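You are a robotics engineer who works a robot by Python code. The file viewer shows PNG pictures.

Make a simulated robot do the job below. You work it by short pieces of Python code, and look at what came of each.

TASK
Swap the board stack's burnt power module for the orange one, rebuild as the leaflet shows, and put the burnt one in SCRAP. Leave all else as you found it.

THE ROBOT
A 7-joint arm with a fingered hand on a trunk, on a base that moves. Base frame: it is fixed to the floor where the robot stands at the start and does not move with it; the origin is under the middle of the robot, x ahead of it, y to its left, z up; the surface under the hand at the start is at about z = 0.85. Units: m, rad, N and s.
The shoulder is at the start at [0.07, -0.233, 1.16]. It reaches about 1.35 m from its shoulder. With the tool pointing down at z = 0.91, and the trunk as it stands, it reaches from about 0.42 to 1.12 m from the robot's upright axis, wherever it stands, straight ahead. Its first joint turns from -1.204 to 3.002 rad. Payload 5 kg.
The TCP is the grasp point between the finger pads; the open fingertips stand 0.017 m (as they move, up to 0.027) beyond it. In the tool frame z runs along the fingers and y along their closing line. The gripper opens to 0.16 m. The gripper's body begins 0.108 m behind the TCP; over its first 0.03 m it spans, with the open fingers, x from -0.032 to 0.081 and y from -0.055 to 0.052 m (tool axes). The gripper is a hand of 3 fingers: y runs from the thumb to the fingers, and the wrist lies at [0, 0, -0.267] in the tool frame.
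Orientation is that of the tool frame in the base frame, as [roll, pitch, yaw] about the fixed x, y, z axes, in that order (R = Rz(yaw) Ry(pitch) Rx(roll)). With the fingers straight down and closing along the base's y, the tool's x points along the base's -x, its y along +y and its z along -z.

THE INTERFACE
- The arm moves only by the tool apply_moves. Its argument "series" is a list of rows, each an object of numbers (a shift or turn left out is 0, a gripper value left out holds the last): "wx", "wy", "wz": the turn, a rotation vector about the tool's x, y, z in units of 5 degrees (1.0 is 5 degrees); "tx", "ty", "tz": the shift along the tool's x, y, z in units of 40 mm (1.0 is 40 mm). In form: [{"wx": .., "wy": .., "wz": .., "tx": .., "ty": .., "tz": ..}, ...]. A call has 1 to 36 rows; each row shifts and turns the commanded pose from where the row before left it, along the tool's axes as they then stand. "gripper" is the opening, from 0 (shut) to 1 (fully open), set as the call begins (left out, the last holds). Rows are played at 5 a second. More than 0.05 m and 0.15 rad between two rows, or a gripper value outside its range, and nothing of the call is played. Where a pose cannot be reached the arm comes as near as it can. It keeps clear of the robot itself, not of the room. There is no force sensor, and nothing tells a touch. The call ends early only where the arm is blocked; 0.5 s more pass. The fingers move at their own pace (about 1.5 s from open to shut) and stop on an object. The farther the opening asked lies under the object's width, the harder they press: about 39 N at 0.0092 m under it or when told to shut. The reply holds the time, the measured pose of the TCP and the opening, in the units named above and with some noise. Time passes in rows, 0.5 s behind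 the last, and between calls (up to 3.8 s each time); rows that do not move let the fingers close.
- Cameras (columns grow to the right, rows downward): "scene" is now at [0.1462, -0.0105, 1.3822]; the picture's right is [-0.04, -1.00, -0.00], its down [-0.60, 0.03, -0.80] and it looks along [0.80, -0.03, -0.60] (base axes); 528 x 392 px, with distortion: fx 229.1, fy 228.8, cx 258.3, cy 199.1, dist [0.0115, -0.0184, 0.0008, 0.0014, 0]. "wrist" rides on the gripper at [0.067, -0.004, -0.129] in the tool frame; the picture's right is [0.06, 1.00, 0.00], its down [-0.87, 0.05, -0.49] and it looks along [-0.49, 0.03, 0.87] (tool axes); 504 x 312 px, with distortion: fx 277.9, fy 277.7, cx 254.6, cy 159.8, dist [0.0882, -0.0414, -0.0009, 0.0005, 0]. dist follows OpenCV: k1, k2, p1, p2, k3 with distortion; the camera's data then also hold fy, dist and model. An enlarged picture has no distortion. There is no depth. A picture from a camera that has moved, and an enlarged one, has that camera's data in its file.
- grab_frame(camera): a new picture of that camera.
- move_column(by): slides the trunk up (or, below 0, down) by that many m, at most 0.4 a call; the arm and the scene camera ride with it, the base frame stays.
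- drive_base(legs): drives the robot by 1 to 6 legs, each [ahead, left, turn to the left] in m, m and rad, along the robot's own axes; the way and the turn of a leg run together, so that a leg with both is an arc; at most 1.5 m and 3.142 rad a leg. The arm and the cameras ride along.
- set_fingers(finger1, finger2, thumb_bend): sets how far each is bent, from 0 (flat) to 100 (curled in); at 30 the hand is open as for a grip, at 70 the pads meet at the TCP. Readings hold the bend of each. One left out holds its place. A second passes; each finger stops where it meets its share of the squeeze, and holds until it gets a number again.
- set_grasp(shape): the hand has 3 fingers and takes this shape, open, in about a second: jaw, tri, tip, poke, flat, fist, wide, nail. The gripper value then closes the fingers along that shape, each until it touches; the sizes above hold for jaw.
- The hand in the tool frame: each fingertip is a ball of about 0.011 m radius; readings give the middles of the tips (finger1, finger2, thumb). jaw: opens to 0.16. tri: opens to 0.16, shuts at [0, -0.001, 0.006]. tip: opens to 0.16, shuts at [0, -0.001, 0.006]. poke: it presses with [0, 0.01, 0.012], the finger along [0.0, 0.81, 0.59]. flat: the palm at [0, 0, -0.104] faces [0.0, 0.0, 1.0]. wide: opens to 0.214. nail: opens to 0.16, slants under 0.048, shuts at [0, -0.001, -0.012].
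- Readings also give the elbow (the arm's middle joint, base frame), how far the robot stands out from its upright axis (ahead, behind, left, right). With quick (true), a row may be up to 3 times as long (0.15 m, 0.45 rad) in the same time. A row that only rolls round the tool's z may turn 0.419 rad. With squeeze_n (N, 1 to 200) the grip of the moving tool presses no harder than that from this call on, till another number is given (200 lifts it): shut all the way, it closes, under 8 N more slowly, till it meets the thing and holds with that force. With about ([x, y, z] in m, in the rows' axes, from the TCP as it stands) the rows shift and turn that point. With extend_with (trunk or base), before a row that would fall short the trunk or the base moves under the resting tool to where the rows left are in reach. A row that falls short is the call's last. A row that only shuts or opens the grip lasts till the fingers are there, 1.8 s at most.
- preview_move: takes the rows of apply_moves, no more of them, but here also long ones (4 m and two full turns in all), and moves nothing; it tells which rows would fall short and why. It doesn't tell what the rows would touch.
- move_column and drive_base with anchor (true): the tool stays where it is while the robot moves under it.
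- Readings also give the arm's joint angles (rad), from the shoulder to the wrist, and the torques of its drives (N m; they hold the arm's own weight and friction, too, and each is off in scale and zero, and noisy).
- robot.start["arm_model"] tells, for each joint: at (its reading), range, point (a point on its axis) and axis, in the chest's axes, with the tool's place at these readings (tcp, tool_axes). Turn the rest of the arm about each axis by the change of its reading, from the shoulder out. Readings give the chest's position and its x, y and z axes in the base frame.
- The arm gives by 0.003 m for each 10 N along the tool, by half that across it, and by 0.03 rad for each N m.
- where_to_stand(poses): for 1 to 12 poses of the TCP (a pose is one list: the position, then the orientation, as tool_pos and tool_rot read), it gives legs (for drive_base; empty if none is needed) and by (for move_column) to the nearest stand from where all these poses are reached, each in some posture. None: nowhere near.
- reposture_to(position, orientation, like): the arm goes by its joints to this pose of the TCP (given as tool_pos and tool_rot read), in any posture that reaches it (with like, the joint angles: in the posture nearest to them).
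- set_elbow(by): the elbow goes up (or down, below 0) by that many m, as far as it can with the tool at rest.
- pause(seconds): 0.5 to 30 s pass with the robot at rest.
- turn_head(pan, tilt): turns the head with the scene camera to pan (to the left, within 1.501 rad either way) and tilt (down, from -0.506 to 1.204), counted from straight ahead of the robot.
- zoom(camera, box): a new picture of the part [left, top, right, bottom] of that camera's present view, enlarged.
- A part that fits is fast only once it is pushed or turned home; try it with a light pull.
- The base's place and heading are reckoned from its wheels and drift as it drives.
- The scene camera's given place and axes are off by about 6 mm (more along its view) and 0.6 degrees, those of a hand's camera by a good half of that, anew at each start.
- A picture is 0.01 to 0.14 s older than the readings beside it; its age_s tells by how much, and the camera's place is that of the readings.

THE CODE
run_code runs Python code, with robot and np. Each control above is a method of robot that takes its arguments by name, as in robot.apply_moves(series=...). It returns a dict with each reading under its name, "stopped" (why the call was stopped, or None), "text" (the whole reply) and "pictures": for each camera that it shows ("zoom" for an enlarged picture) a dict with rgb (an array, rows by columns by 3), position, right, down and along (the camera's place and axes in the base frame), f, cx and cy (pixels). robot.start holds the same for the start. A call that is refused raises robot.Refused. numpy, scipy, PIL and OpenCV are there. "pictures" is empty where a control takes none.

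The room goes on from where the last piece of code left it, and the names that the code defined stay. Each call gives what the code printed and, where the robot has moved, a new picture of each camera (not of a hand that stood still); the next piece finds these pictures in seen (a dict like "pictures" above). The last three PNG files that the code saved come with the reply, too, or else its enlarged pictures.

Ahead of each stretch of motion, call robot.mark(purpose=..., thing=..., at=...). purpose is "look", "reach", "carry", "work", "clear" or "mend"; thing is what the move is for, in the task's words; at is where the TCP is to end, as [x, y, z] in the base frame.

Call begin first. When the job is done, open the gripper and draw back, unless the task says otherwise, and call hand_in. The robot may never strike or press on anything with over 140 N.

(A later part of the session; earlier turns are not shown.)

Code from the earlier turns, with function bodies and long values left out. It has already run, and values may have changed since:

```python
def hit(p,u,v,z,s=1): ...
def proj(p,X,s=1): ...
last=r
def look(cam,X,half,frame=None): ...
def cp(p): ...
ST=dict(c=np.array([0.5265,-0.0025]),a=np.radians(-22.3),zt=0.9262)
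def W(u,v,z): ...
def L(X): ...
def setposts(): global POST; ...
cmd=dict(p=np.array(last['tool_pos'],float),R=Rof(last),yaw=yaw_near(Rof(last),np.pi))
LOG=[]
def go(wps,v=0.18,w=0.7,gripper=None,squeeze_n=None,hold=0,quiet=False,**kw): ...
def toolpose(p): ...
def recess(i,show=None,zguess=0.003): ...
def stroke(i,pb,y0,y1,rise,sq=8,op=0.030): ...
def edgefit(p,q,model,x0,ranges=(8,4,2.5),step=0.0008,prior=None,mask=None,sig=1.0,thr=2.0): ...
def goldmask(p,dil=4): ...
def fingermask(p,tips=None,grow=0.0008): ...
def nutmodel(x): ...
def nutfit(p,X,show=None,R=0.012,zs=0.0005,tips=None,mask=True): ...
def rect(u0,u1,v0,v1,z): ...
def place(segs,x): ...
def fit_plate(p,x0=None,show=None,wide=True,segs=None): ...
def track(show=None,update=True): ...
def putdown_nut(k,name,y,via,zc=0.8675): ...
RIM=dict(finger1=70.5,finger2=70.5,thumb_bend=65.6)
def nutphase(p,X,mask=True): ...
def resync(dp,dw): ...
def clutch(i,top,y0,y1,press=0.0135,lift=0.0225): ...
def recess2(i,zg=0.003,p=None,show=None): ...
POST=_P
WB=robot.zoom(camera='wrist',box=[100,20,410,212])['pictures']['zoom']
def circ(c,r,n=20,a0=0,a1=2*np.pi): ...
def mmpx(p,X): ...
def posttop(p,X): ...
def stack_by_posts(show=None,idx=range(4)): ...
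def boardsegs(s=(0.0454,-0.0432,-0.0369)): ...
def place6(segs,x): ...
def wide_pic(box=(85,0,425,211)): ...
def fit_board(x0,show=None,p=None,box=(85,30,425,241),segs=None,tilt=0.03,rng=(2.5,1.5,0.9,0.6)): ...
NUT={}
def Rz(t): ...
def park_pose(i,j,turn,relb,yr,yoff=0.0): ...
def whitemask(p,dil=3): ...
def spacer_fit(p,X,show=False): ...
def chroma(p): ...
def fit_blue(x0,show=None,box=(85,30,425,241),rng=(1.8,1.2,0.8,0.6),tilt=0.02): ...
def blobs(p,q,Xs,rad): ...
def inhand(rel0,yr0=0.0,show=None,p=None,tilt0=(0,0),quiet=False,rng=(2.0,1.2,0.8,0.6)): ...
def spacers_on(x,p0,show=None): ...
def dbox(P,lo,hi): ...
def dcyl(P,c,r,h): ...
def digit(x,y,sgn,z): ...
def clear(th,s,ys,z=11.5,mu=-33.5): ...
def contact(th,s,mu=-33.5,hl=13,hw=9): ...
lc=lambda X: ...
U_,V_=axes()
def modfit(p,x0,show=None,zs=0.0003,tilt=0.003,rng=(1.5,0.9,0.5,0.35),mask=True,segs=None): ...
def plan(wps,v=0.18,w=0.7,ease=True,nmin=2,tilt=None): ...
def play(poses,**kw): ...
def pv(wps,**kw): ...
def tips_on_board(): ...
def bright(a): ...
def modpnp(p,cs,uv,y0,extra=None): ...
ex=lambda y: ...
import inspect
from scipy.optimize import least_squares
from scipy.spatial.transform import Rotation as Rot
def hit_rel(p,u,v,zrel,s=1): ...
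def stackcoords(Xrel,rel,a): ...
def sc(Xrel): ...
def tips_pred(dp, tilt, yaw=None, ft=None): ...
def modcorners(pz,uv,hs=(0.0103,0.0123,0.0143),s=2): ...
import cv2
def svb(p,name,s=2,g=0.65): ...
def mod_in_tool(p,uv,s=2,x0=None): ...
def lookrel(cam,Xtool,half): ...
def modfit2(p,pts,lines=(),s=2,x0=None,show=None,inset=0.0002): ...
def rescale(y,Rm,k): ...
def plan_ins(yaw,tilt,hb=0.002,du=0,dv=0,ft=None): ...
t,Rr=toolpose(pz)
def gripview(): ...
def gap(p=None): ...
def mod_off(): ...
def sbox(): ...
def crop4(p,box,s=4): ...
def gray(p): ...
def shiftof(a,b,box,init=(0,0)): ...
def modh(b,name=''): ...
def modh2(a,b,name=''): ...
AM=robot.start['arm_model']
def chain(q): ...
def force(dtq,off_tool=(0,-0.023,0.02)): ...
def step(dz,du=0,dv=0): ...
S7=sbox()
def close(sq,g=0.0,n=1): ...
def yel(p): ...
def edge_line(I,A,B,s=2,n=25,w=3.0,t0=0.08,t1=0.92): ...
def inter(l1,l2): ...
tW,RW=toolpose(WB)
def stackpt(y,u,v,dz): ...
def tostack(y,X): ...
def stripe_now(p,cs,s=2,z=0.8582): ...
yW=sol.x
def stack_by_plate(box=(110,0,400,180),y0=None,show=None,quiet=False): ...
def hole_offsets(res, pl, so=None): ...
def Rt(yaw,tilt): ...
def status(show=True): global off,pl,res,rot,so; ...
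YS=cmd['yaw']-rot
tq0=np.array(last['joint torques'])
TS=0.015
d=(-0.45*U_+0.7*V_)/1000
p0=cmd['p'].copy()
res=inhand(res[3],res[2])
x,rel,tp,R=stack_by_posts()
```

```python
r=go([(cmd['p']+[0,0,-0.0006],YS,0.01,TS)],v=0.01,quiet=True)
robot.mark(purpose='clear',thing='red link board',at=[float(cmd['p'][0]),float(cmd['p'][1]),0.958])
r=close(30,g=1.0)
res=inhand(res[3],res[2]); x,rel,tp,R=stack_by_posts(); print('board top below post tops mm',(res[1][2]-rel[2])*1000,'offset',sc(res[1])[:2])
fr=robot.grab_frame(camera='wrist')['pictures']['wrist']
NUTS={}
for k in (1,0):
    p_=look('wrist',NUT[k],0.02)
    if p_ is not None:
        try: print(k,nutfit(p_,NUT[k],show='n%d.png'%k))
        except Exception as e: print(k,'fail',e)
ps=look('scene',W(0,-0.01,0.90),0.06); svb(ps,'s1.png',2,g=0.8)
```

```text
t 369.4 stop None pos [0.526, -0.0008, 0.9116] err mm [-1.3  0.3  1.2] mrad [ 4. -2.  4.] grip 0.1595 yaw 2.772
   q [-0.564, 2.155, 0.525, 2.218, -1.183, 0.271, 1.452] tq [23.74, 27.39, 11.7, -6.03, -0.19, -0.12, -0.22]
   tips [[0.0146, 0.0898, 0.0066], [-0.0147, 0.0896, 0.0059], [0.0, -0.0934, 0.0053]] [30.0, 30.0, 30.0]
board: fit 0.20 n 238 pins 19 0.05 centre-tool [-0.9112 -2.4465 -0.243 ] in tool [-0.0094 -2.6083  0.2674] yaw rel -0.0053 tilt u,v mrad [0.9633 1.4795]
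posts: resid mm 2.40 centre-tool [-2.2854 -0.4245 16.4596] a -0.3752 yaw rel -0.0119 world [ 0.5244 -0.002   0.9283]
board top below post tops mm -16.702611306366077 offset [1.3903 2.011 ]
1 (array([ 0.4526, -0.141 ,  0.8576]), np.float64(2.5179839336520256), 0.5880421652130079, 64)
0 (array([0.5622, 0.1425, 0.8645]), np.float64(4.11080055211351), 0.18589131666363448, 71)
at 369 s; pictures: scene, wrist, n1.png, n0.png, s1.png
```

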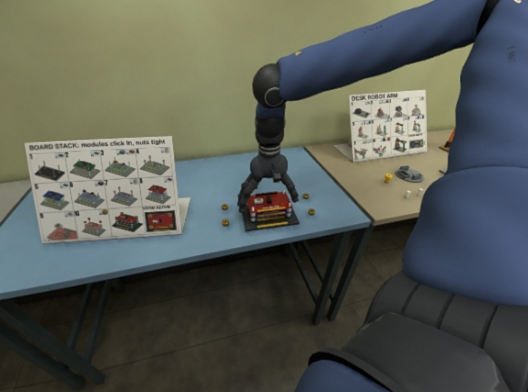

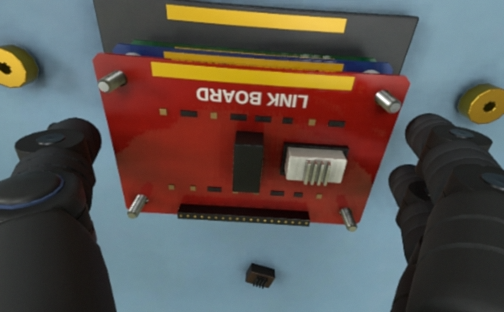

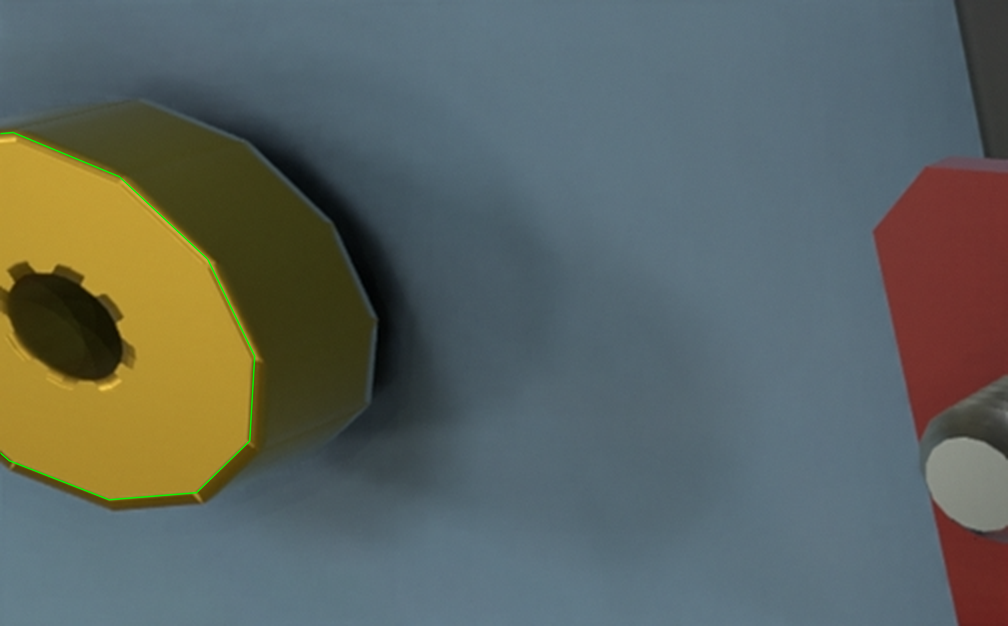

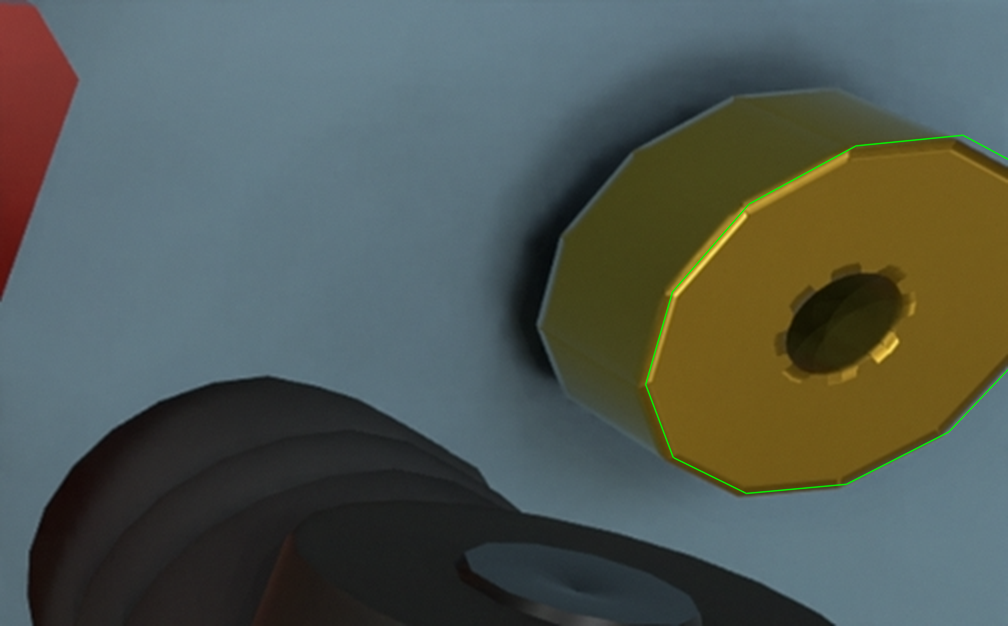

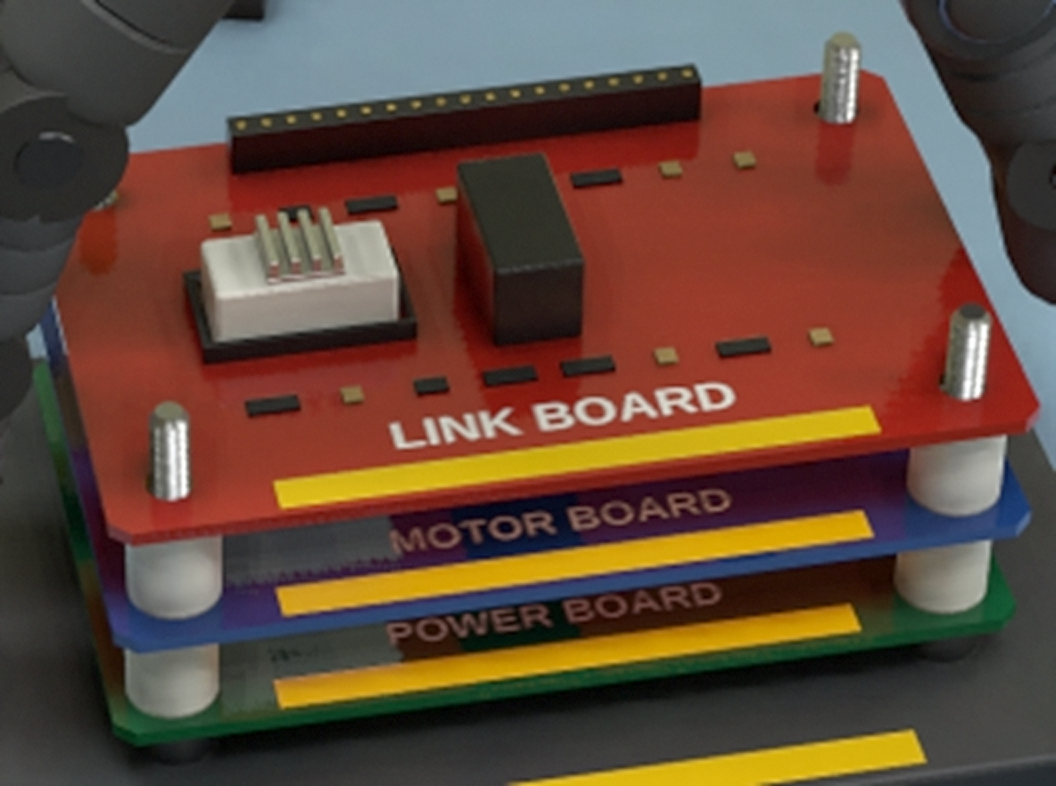

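```python
pl=stack_by_plate(box=(80,0,430,217)); off,rot=hole_offsets(res,pl)
x,rel,tp,R=stack_by_posts(show='posts.png',idx=[1,2,3]); print('board top below post tops mm',(res[1][2]-rel[2])*1000,'offset',sc(res[1])[:2])
rt0=RW.T@(np.array([yW[0],yW[1],0.9124])-tW)
r0=inhand(rt0,0.0,p=WB,show='b.png'); print('original: board top below post tops',(r0[0][3]-yW[3])*1000)
```

```text
plate fit n 62 rms 0.03 centre-tool [-1.53 -2.37 14.96] a -0.3692 world [ 0.5252 -0.004  -0.3692  0.9268]
hole - post (u,v,z) mm [[-0.13, 0.56, -15.14], [-0.13, 0.64, -15.32], [-0.18, 0.64, -15.25], [-0.18, 0.56, -15.08]] mean [ -0.15   0.6  -15.2 ]
rot mrad 0.7
posts: resid mm 0.04 centre-tool [-1.4755 -2.2777 14.0765] a -0.3692 yaw rel -0.0060 world [ 0.5252 -0.0039  0.9259]
board top below post tops mm -14.319521756503528 offset [-0.046   0.5872]
board: fit 0.21 n 221 pins 19 0.06 centre-tool [  0.2739  -0.9704 -47.6124] in tool [-0.5107 -0.8026 47.6136] yaw rel -0.0084 tilt u,v mrad [1.4792 1.5771]
original: board top below post tops -14.461588949037818
at 369 s; pictures: posts.png, b.png
```

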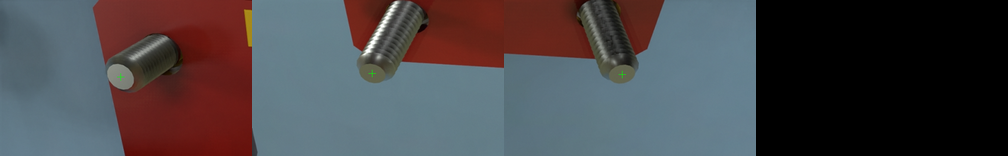

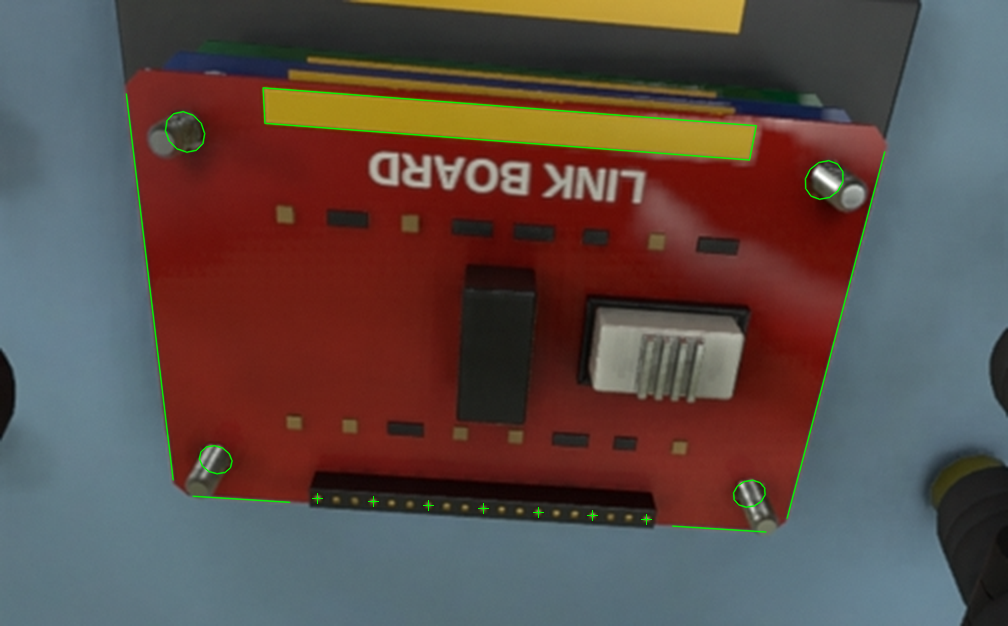

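```python
PITCH=0.0
p0=cmd['p'].copy()
r=go([(np.r_[p0[:2],0.962],YS,0.15,0)],v=0.15,quiet=True)
n=NUT[1]
robot.mark(purpose='reach',thing='gold nut (front right)',at=[float(n[0]),float(n[1]),0.8685])
r=go([(np.r_[0.5*p0[:2]+0.5*n[:2],0.966],3.7,0.15,0),(np.r_[n[:2],0.945],4.6,0.15,0),(np.r_[n[:2],0.895],4.9,0.12,0)],v=0.15,w=1.2,gripper=0.030/0.16)
def nut_rel(X,half=0.02,show='n.png',zs=0.00002):
    p_=look('wrist',X,half); f_=nutfit(p_,X,show=show,R=0.0118,zs=zs); t,Rr=toolpose(p_)
    relw=f_[0]-t; print('nut-tool mm',(relw*1000).round(2),'in tool',(Rr.T@relw*1000).round(2),'fit %.2f'%f_[2],f_[3])
    return relw,p_
rw,p_=nut_rel(NUT[1])
```

```text
t 373.1 stop None pos [0.4527, -0.1348, 0.8978] err mm [0.2 0.  2.8] mrad [-4. -2.  8.] grip 0.0282 yaw 4.900
   q [-0.112, 2.056, -0.03, 2.231, -1.152, 0.276, -0.955] tq [14.47, 38.85, 11.05, -5.38, -0.26, -0.2, -0.17]
   tips [[0.0139, 0.0222, 0.0065], [-0.0144, 0.0218, 0.0063], [-0.001, -0.0246, 0.0037]] [64.0, 64.0, 63.0]
nut-tool mm [  0.84   0.39 -32.51] in tool [-0.41 -0.89 32.51] fit 0.70 105
at 373 s; pictures: scene, wrist, n.png
```

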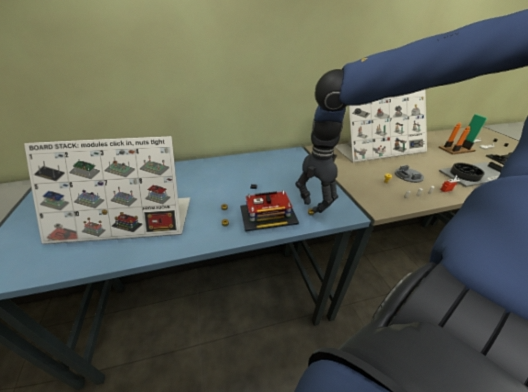

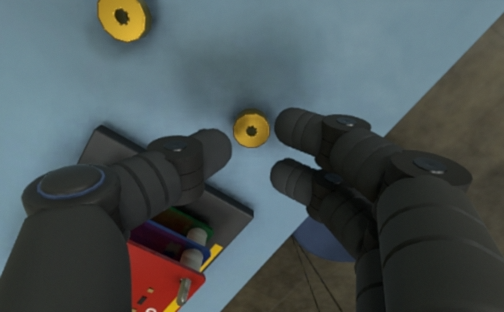

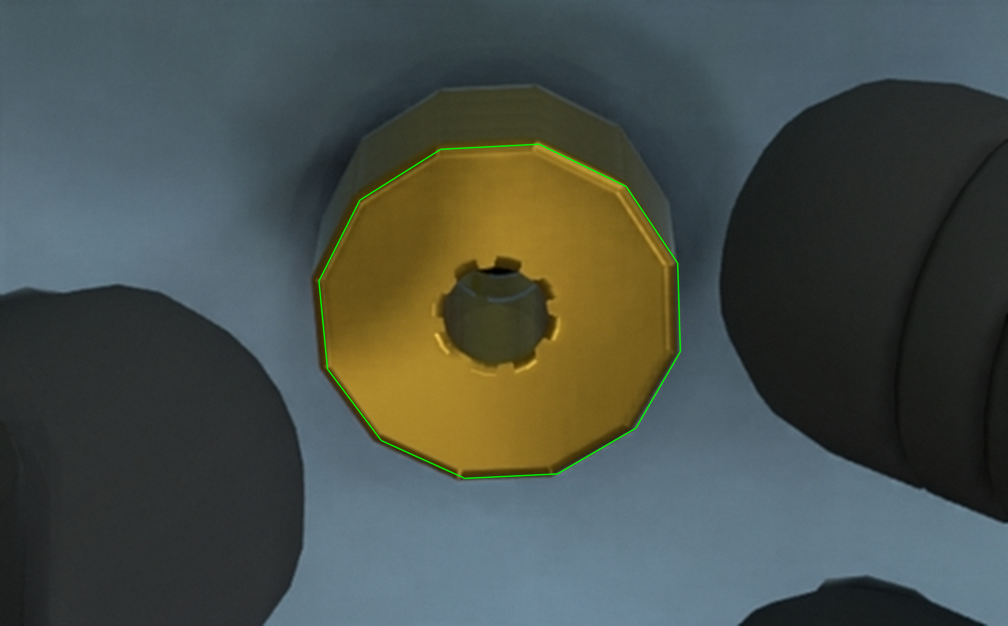

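```python
def grip_table_nut(rw,yaw,zt=0.0050):
    pt=cmd['p']+rw-Rt(yaw,0)@np.array([0,0.0007,zt])
    r=go([(pt+[0,0,0.010],yaw,0.08,0),(pt,yaw,0.04,0)],v=0.08)
    r=close(7.5)
    return pt
pt=grip_table_nut(rw,4.9)
rw,p_=nut_rel(cmd['p']+[0,0,-0.004],half=0.022)
```

```text
t 374.3 stop None pos [0.4545, -0.1357, 0.8697] err mm [ 0.5 -1.4  2.2] mrad [-3. -3.  6.] grip 0.0288 yaw 4.900
   q [-0.164, 2.035, -0.028, 2.227, -1.129, 0.229, -0.951] tq [15.04, 39.61, 11.69, -4.64, -0.21, -0.16, -0.24]
   tips [[0.0155, 0.0249, 0.0066], [-0.0149, 0.0253, 0.0073], [0.0, -0.0264, 0.005]] [63.0, 63.0, 63.0]
t 375.4 stop None pos [0.4546, -0.1358, 0.8698] err mm [ 0.6 -1.5  2.3] mrad [-3. -3.  6.] grip 0.0098 yaw 4.900
   q [-0.164, 2.035, -0.028, 2.225, -1.129, 0.229, -0.951] tq [14.93, 38.94, 11.53, -4.9, -0.2, -0.07, -0.19]
   tips [[0.0147, 0.015, 0.0065], [-0.0157, 0.0164, 0.0069], [-0.0005, -0.0197, 0.0047]] [68.0, 67.0, 67.0]
nut-tool mm [-0.46  1.72 -7.09] in tool [-1.81  0.14  7.08] fit 0.90 16
at 375 s; pictures: scene, wrist, n.png
```

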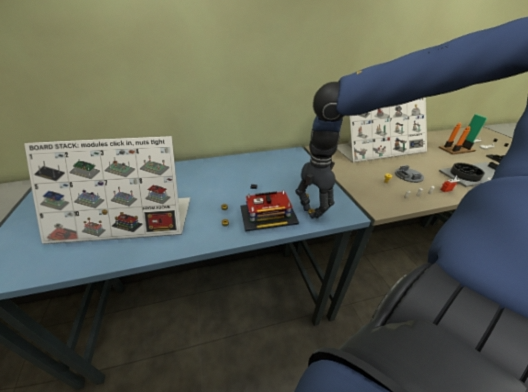

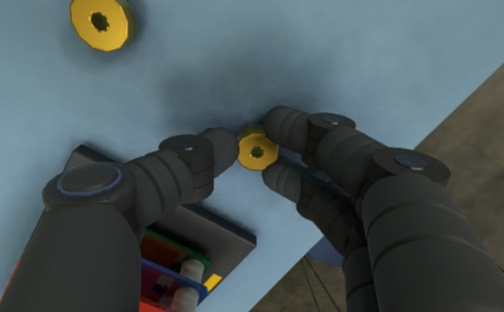

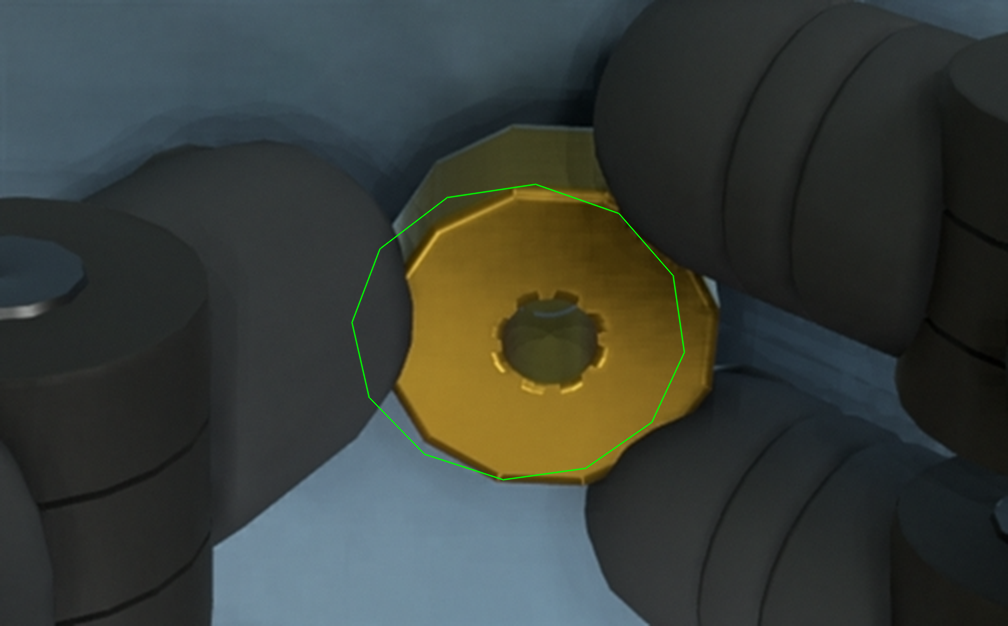

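```python
ST['c']=np.array([0.5253,-0.0031]); ST['a']=-0.369; setposts(); print(POST)
YMAX={1:6.97,2:6.97,0:7.12,3:7.12}
p0=cmd['p'].copy(); P1=np.array(POST[1]); ys=YMAX[1]
tg=P1[:2]-(Rt(ys,0)@np.array([0,0.0015,0]))[:2]
robot.mark(purpose='carry',thing='gold nut (front right)',at=[float(tg[0]),float(tg[1]),0.935])
wps=[(p0+[0,0,0.012],4.9,0.05,0),(np.r_[p0[:2],0.93],5.4,0.12,0),(np.r_[0.7*p0[:2]+0.3*tg,0.962],6.0,0.12,0),(np.r_[tg,0.960],ys-0.1,0.12,0),(np.r_[tg,0.952],ys,0.05,0)]
r=go(wps,v=0.12,w=1.2)
pz=gap(); svb(pz,'w1.png',2,g=0.8)
pq=look('wrist',POST[2],0.012); svb(pq,'w2.png',2,g=0.8)
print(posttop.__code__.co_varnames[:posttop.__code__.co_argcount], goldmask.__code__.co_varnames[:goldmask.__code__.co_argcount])
```

```text
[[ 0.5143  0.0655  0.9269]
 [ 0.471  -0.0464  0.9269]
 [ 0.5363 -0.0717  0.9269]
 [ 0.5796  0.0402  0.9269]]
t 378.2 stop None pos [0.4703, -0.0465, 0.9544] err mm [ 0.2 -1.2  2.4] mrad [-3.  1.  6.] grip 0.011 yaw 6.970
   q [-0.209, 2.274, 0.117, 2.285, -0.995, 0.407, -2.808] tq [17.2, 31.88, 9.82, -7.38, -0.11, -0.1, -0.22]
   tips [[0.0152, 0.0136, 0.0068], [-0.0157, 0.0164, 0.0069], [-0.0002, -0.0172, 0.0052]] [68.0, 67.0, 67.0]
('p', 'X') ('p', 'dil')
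at 378 s; pictures: scene, wrist, w1.png, w2.png
```

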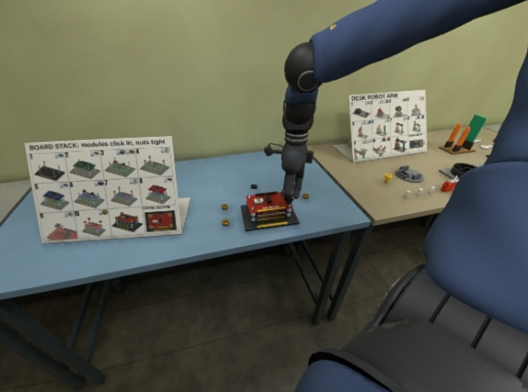

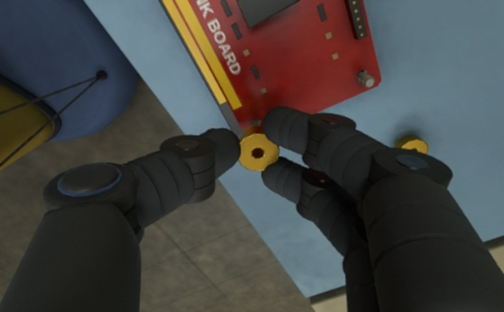

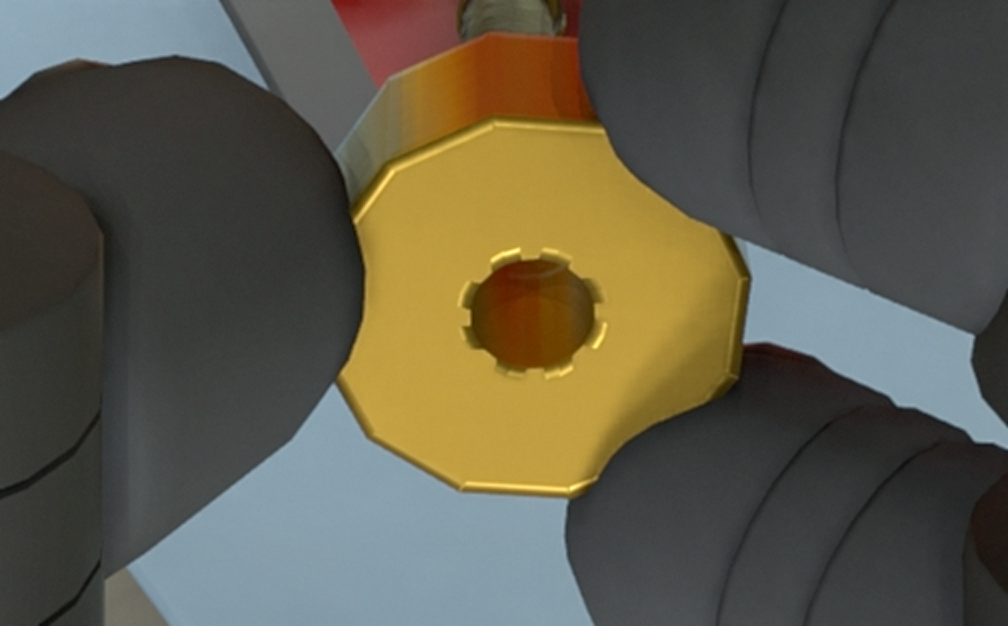

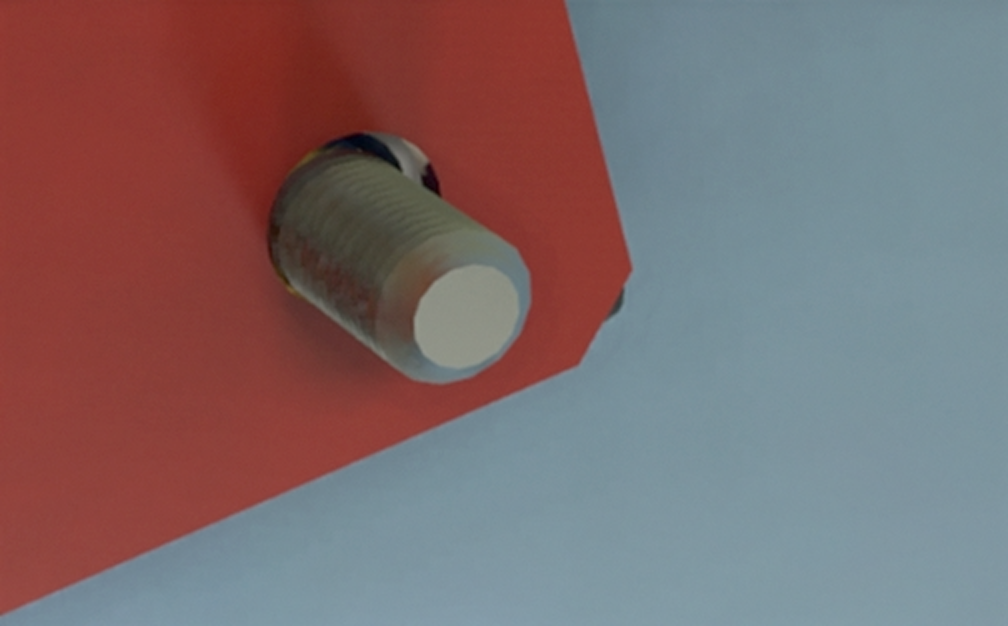

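```python
def nut_pnp(p,tops,bots,hole=None,s=2,z0=0.0048):
    q=cp(p); t,Rr=toolpose(p)
    def P(y,k,z,Rn=0.0120):
        Rm_=Rot.from_rotvec([y[3],y[4],0]).as_matrix(); a=y[5]+k*np.pi/6
        return np.array(proj(q,t+Rr@(y[:3]+Rm_@np.array([Rn*np.cos(a),Rn*np.sin(a),z])),s)).ravel()[:2]
    best=None
    for a0 in (0,0.17,0.35):
        y=np.array([0,0.001,z0,0,0,a0])
        for it in range(3):
            kt=[min(range(12),key=lambda k:np.linalg.norm(P(y,k,0.0004)-u)) for u in tops]
            kb=[min(range(12),key=lambda k:np.linalg.norm(P(y,k,0.0146)-u)) for u in bots]
            def f(y):
                o=[P(y,k,0.0004)-u for k,u in zip(kt,tops)]+[P(y,k,0.0146)-u for k,u in zip(kb,bots)]
                if hole is not None: o.append(2*(P(y,0,0.0006,0)-hole))
                return np.concatenate(o)
            sol=least_squares(f,y,x_scale=[.001]*3+[.03]*3); y=sol.x
        if best is None or sol.cost<best.cost: best=sol
    y=best.x; b=y[:3]+Rot.from_rotvec([y[3],y[4],0]).as_matrix()@np.array([0,0,0.015])
    print('nut top in tool',(y[:3]*1000).round(2),'bottom',(b*1000).round(2),'tilt deg',np.degrees(y[3:5]).round(1),'res',np.abs(best.fun).max().round(1))
    return y[:3],b
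nt,nb=nut_pnp(pz,[(494,119),(386,165),(369,438),(460,491),(573,498),(739,378),(750,278)],[(489,33),(388,78)],hole=(533,314))
def post_rel(j,i,zrel=None,half=0.012):
    # place of post i relative to the TCP (world axes), from the tip of post j
    p_=look('wrist',POST[j],half); uv=posttop(p_,POST[j]); t,Rr=toolpose(p_)
    z=0.9269 if zrel is None else t[2]+zrel
    X=hit(cp(p_),uv[0],uv[1],z)
    im=p_['rgb'][:,:,::-1].copy(); cv2.drawMarker(im,(int(uv[0]),int(uv[1])),(0,255,0),cv2.MARKER_CROSS,10); cv2.imwrite('post.png',im)
    return X-t+np.array(POST[i])-np.array(POST[j])
for zr in (None,-0.0265,-0.0275):
    pr_=post_rel(2,1,zr); print((pr_*1000).round(2),(cmd['R'].T@pr_*1000).round(2))
# post base seen directly: hole edges left/right
t,Rr=toolpose(pz)
print('post shaft at board (tool)',[(Rr.T@hit_rel(pz,u,v,-0.027-0.0145,2)*1000).round(2) for u,v in ((462,15),(553,15))])
```

```text
nut top in tool [-3.    2.96  7.92] bottom [-3.82  2.58 22.9 ] tilt deg [ 1.4 -3.1] res 5.6
Traceback (most recent call last):
  File "code184", line 30, in <module>
    pr_=post_rel(2,1,zr); print((pr_*1000).round(2),(cmd['R'].T@pr_*1000).round(2))
  File "code184", line 26, in post_rel
    X=hit(cp(p_),uv[0],uv[1],z)
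  File "code5", line 8, in hit
    o,d=ray(p,u,v,s); return o+d*(z-o[2])/d[2]
        ~~~^^^^^^^^^
  File "code5", line 5, in ray
    d=p['along']+p['right']*(u-p['cx'])/p['f']+p['down']*(v-p['cy'])/p['f']
                 ~~~~~~~~~~^^~~~~~~~~~~
ValueError: operands could not be broadcast together with shapes (3,) (2,)
at 378 s; pictures: 1080_zoom.png
```

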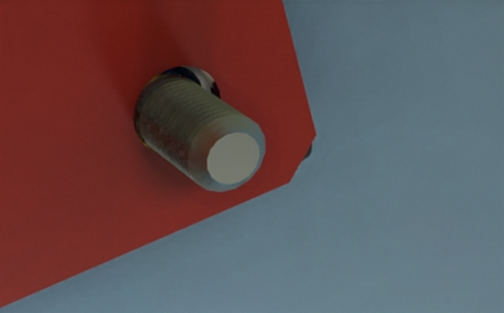

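```python
nut_pnp(p_,[(514,188),(437,229),(428,442),(499,478),(584,486),(713,391),(718,311)],[(516,124),(437,161)],hole=(549,342))
print(toolpose(p_)[0])
def post_rel(j,i,zrel=None,half=0.012):
    pp=look('wrist',POST[j],half); uv=posttop(pp,POST[j]); uv=np.array(uv[0]) ; t,Rr=toolpose(pp)
    z=0.9269 if zrel is None else t[2]+zrel
    X=hit(cp(pp),uv[0],uv[1],z)
    im=pp['rgb'][:,:,::-1].copy(); cv2.drawMarker(im,(int(uv[0]),int(uv[1])),(0,255,0),cv2.MARKER_CROSS,10); cv2.imwrite('post.png',im)
    return X-t+np.array(POST[i])-np.array(POST[j])
for zr in (None,-0.0265,-0.0275):
    pr_=post_rel(2,1,zr); print((pr_*1000).round(2),(cmd['R'].T@pr_*1000).round(2))
t,Rr=toolpose(pz)
print('post shaft at board (tool)',[(Rr.T@hit_rel(pz,u,v,-0.027-0.0145,2)*1000).round(2) for u,v in ((462,15),(553,15))])
```

```text
nut top in tool [-3.07  2.52  8.5 ] bottom [-3.95  2.35 23.47] tilt deg [ 0.6 -3.4] res 5.6
[ 0.4531 -0.1343  0.8706]
[  1.04  -0.28 -26.63] [ 0.63  0.87 26.63]
[  1.03  -0.22 -26.5 ] [ 0.65  0.82 26.5 ]
[  1.12  -0.69 -27.5 ] [ 0.43  1.25 27.5 ]
post shaft at board (tool) [array([ 1.27, -1.71, 41.49]), array([ 1.64,  4.21, 41.51])]
at 378 s; pictures: post.png
```

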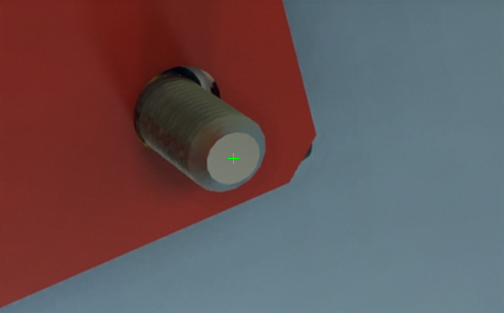

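```python
nb=np.array([-0.0012,0.0026,0.0195]); ptool=np.array([0.00055,0.0011,0.027])
d=cmd['R']@np.r_[(ptool-nb)[:2],0]
tq0=np.array(last['joint torques']); p0=cmd['p'].copy()
r=go([(p0+d+[0,0,-0.003],ys,0.015,0),(p0+d+[0,0,-0.0065],ys,0.012,0),(p0+d+[0,0,-0.012],ys,0.012,0)],v=0.015)
print('F',force(np.array(last['joint torques'])-tq0,(0,0,0.02)).round(1))
pr_=post_rel(2,1); print((pr_*1000).round(2),(cmd['R'].T@pr_*1000).round(2))
pz=gap(); svb(pz,'w1.png',2,g=0.8)
```

```text
t 380.1 stop None pos [0.4699, -0.0441, 0.9434] err mm [-0.6 -1.1  3.4] mrad [-2.  2.  2.] grip 0.0111 yaw 6.970
   q [-0.234, 2.269, 0.12, 2.29, -0.984, 0.382, -2.794] tq [18.11, 31.65, 9.82, -7.39, 0.08, 0.01, -0.24]
   tips [[0.0152, 0.0136, 0.0068], [-0.0152, 0.016, 0.0056], [-0.0002, -0.0172, 0.0052]] [68.0, 67.0, 67.0]
F [-0.5 -0.3  0.8]
[  1.12  -2.71 -14.8 ] [-0.86  2.81 14.8 ]
at 380 s; pictures: scene, wrist, post.png, w1.png
```

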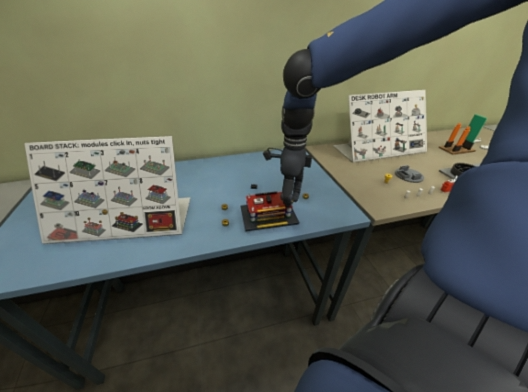

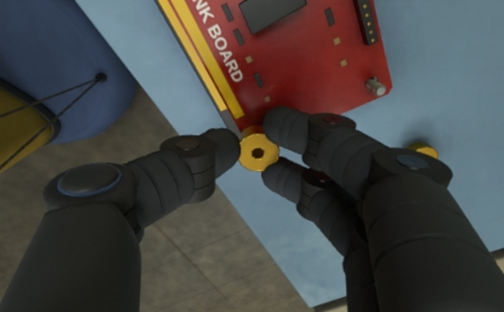

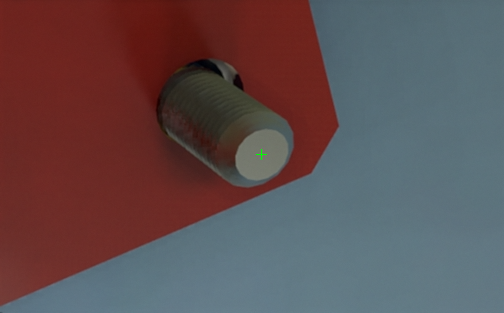

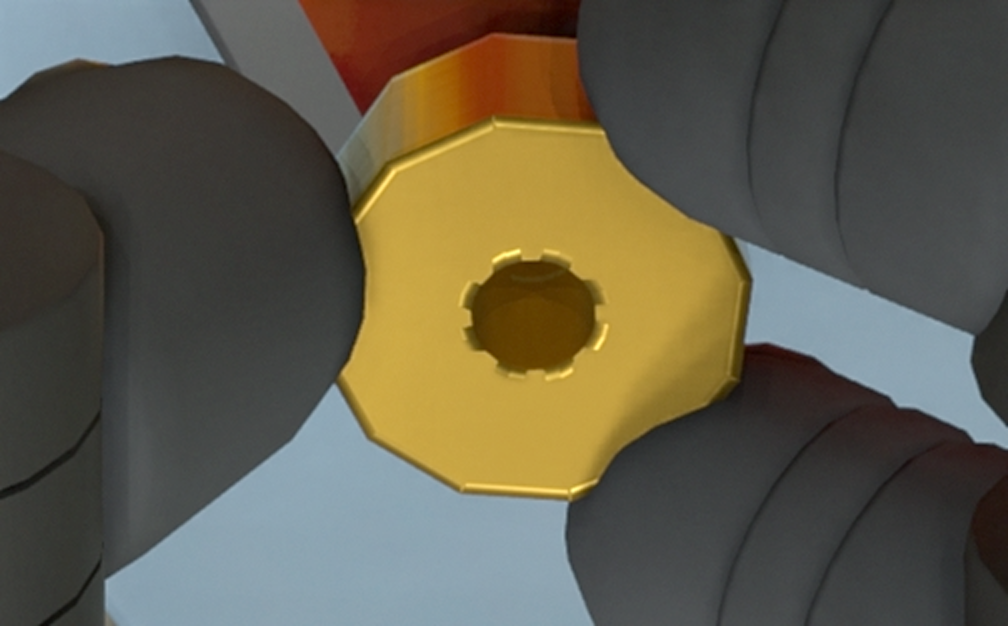

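```python
def arc(C,n,y0,y1,z0,z1,dy=0.35):
    m=max(2,int(np.ceil(abs(y1-y0)/dy)))
    return [(np.r_[C[:2]-(Rt(y,0)@np.r_[n[:2],0])[:2],z0+(z1-z0)*k/m],y,0.1,0) for k,y in enumerate(np.linspace(y0,y1,m+1)) if k>0]
n_=np.array([-0.0011,0.0028]); C=cmd['p']+cmd['R']@np.r_[n_,0]
z0=cmd['p'][2]-0.0078
robot.mark(purpose='work',thing='gold nut (front right)',at=[float(C[0]),float(C[1]),float(z0-0.001)])
r=go([(np.r_[cmd['p'][:2],z0],ys,0.02,0)],v=0.02)
print('F',force(np.array(last['joint torques'])-tq0,(0,0,0.02)).round(1))
pr_=post_rel(2,1); print((pr_*1000).round(2),(cmd['R'].T@pr_*1000).round(2))
pz=gap(); svb(pz,'w1.png',2,g=0.8)
YMIN={1:1.30,2:1.30,0:1.40,3:1.40}
r=go(arc(C,n_,ys,YMIN[1],z0,z0-0.001),v=0.1,w=1.6)
print('F',force(np.array(last['joint torques'])-tq0,(0,0,0.02)).round(1))
pz=gap(); svb(pz,'w2.png',2,g=0.8)
ps=look('scene',W(0.06,-0.035,0.925),0.025); svb(ps,'s1.png',2,g=0.8)
```

```text
t 381.1 stop None pos [0.4703, -0.0455, 0.9343] err mm [-0.2 -2.5  2.1] mrad [-2.  2.  2.] grip 0.0112 yaw 6.970
   q [-0.246, 2.264, 0.117, 2.292, -0.979, 0.367, -2.794] tq [18.22, 32.43, 10.25, -6.22, 0.03, 0.37, -0.18]
   tips [[0.0156, 0.015, 0.0064], [-0.0145, 0.0166, 0.0072], [-0.0002, -0.0172, 0.0052]] [68.0, 67.0, 67.0]
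F [-0.6 -1.7  2.1]
[ 1.11 -1.92 -6.25] [-0.36  2.19  6.25]
t 385.2 stop None pos [0.4691, -0.0458, 0.9325] err mm [ 0.1 -1.7  1.3] mrad [-2.  6. -0.] grip 0.0117 yaw 1.300
   q [-0.318, 2.093, 0.318, 2.285, -1.211, 0.335, 2.854] tq [16.83, 33.23, 11.18, -4.78, 0.55, 0.84, -0.36]
   tips [[0.0144, 0.014, 0.0055], [-0.0145, 0.0158, 0.0056], [-0.0002, -0.0172, 0.0052]] [68.0, 67.0, 66.0]
F [-2.5 -3.2  1.7]
at 385 s; pictures: scene, wrist, w1.png, w2.png, s1.png
```

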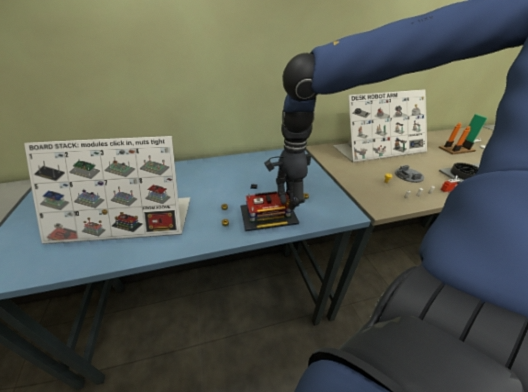

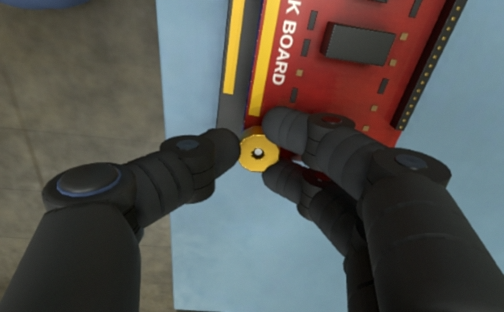

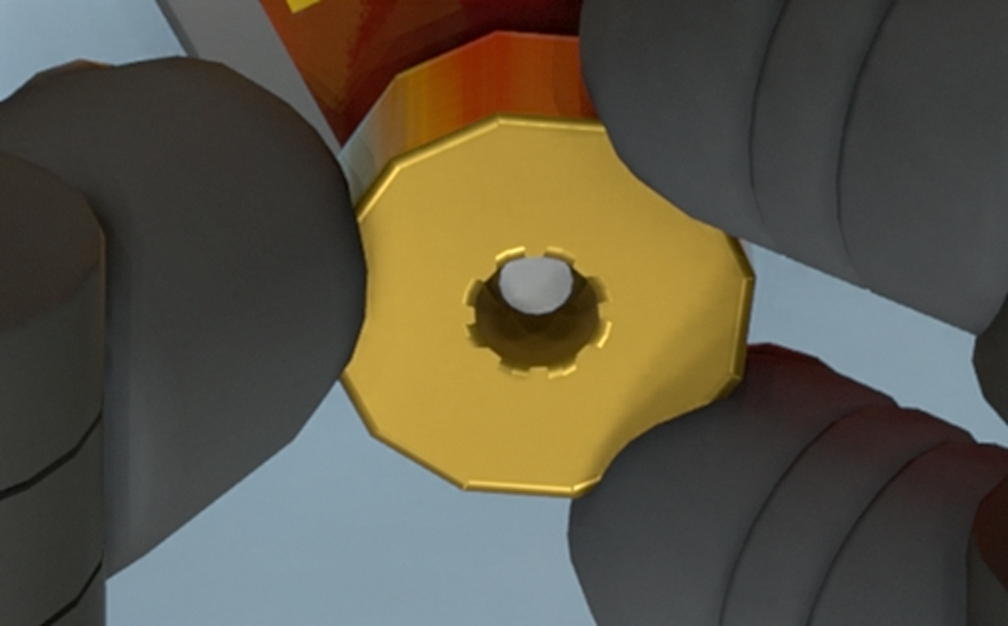

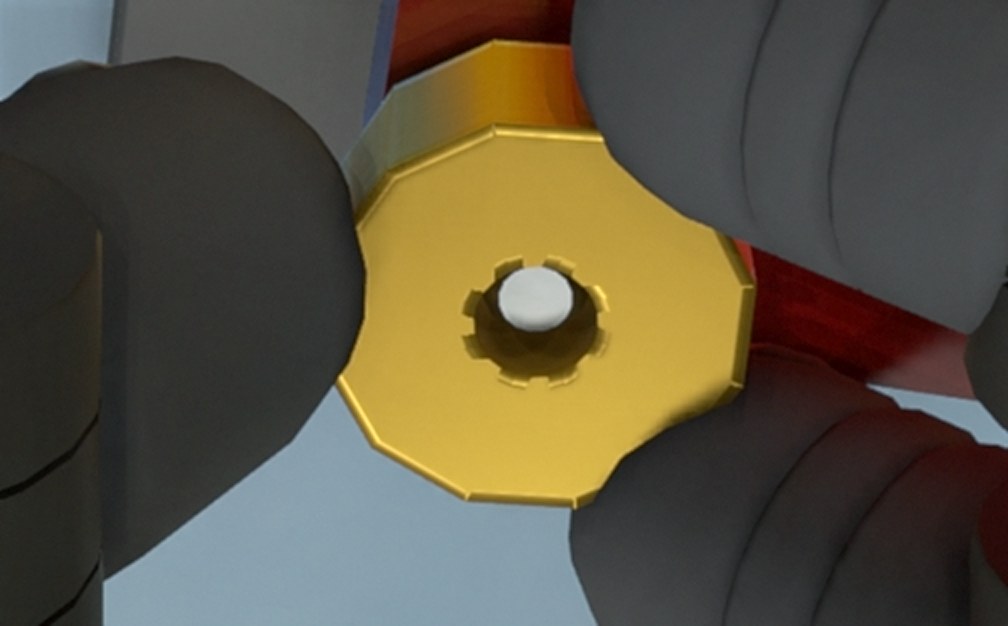

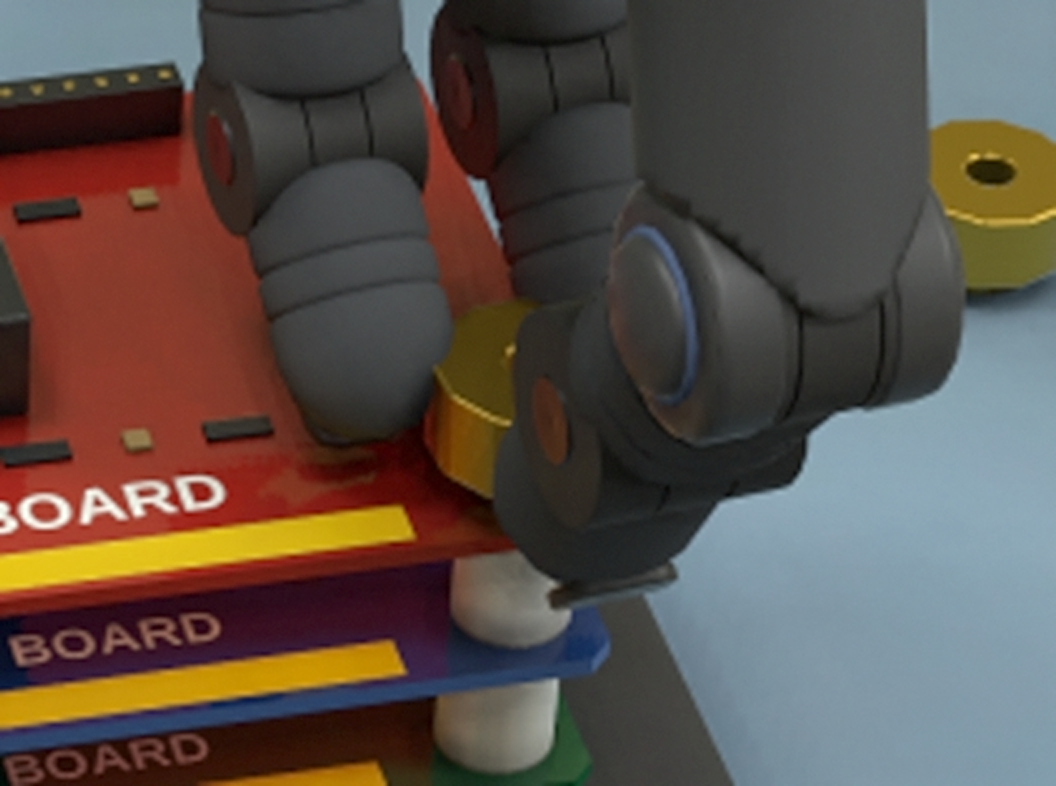

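```python
def platecheck(ref=None):
    ref=S7 if ref is None else ref
    s=sbox()
    a=shiftof(ref,s,(45,330,110,378)); b=shiftof(ref,s,(440,285,500,325)); c=shiftof(ref,s,(145,315,215,345))
    print('plate px: front-left',a.round(2),'front-right',b.round(2),'stripe end',c.round(2),'(2.5 px/mm right, 1.5 px/mm toward me)')
    return s
s_=platecheck()
print(recess2(1,0.003,show='r.png'))
```

```text
plate px: front-left [-2.01 -0.55] front-right [-2.3  -0.76] stripe end [-2.4  -0.54] (2.5 px/mm right, 1.5 px/mm toward me)
(np.float64(3.07), np.float64(81.3))
at 385 s; pictures: r.png
```

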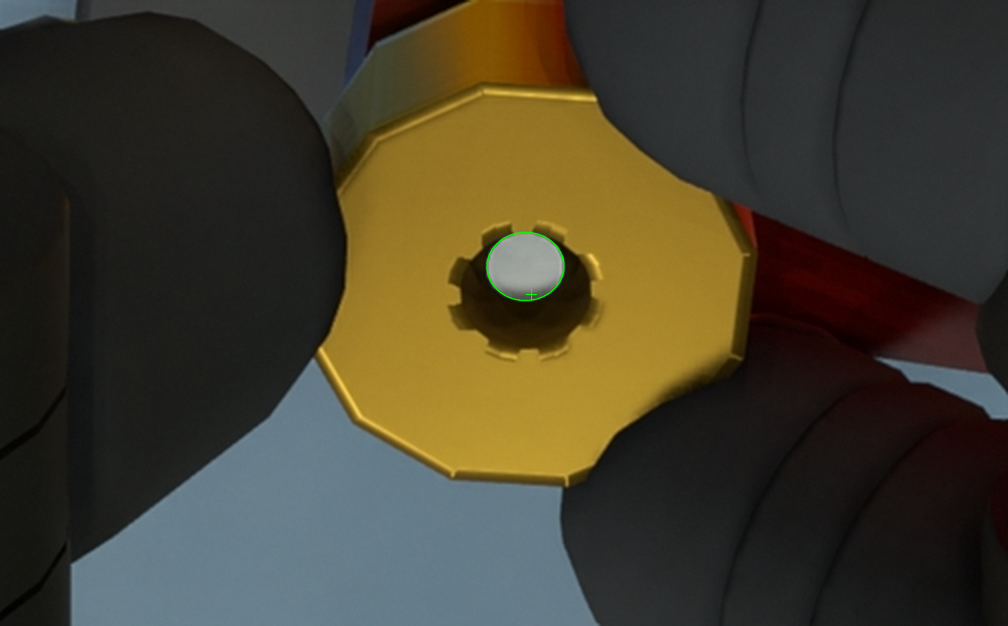

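```python
def nut_here(i,ztop,show='n.png',half=0.02):
    X=np.r_[np.array(POST[i])[:2],ztop]
    t0=np.array(last['tool_pos']); 
    p_=look('wrist',X,half); t,Rr=toolpose(p_)
    # start from the bore: dark blob inside the gold
    g=goldmask(p_,0) if False else None
    best=None
    for dx,dy in ((0,0),(0.0012,0),(-0.0012,0),(0,0.0012),(0,-0.0012)):
        f_=nutfit(p_,X+[dx,dy,0],R=0.0118,zs=0.00002)
        if best is None or f_[3]/(f_[2]+0.3)>best[3]/(best[2]+0.3): best=f_
    f_=nutfit(p_,np.r_[best[0][:2],ztop],show=show,R=0.0118,zs=0.00002)
    relw=f_[0]-t; print('nut-tool mm',(relw*1000).round(2),'in tool',(Rr.T@relw*1000).round(2),'fit %.2f'%f_[2],f_[3])
    return relw
r=close(30,g=0.030/0.16)
rw=nut_here(1,0.9296,show='n1.png'); CE=cmd['p']+rw
print(recess2(1,0.0026,show='r.png'))
zc=0.9322
r=go([(np.r_[cmd['p'][:2],zc+0.001],YMIN[1]+0.4,0.1,0),(np.r_[C[:2],zc+0.001],ys-0.4,0.1,0),(np.r_[C[:2],zc],ys,0.1,0)],v=0.1,w=1.9)
rw=nut_here(1,0.9296,show='n2.png'); CS=cmd['p']+rw
print(CS,CE)
```

```text
t 386.4 stop None pos [0.4692, -0.0441, 0.932] err mm [ 0.2 -0.   0.8] mrad [-2.  4.  9.] grip 0.0287 yaw 1.300
   q [-0.318, 2.093, 0.318, 2.285, -1.21, 0.337, 2.848] tq [17.97, 33.49, 11.21, -6.59, -0.15, -0.06, -0.23]
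   tips [[0.0149, 0.0252, 0.0061], [-0.015, 0.0259, 0.0066], [-0.0002, -0.0273, 0.0052]] [63.0, 62.0, 63.0]
nut-tool mm [ 2.67 -2.23 -2.41] in tool [-1.46  3.16  2.4 ] fit 0.32 89
(np.float64(2.69), np.float64(80.3))
t 390.2 stop None pos [0.4713, -0.046, 0.9336] err mm [-0.1 -0.1  1.4] mrad [-4.  1.  8.] grip 0.0283 yaw 6.970
   q [-0.246, 2.26, 0.113, 2.288, -0.981, 0.365, -2.805] tq [17.55, 31.44, 9.46, -7.39, -0.13, -0.02, -0.2]
   tips [[0.0149, 0.0252, 0.0061], [-0.0146, 0.0249, 0.0069], [-0.0002, -0.0273, 0.0052]] [63.0, 62.0, 63.0]
nut-tool mm [ 0.84  0.52 -2.91] in tool [0.97 0.13 2.91] fit 0.74 67
[ 0.4722 -0.0454  0.9293] [ 0.4717 -0.0463  0.9288]
at 390 s; pictures: scene, wrist, n1.png, r.png, n2.png
```

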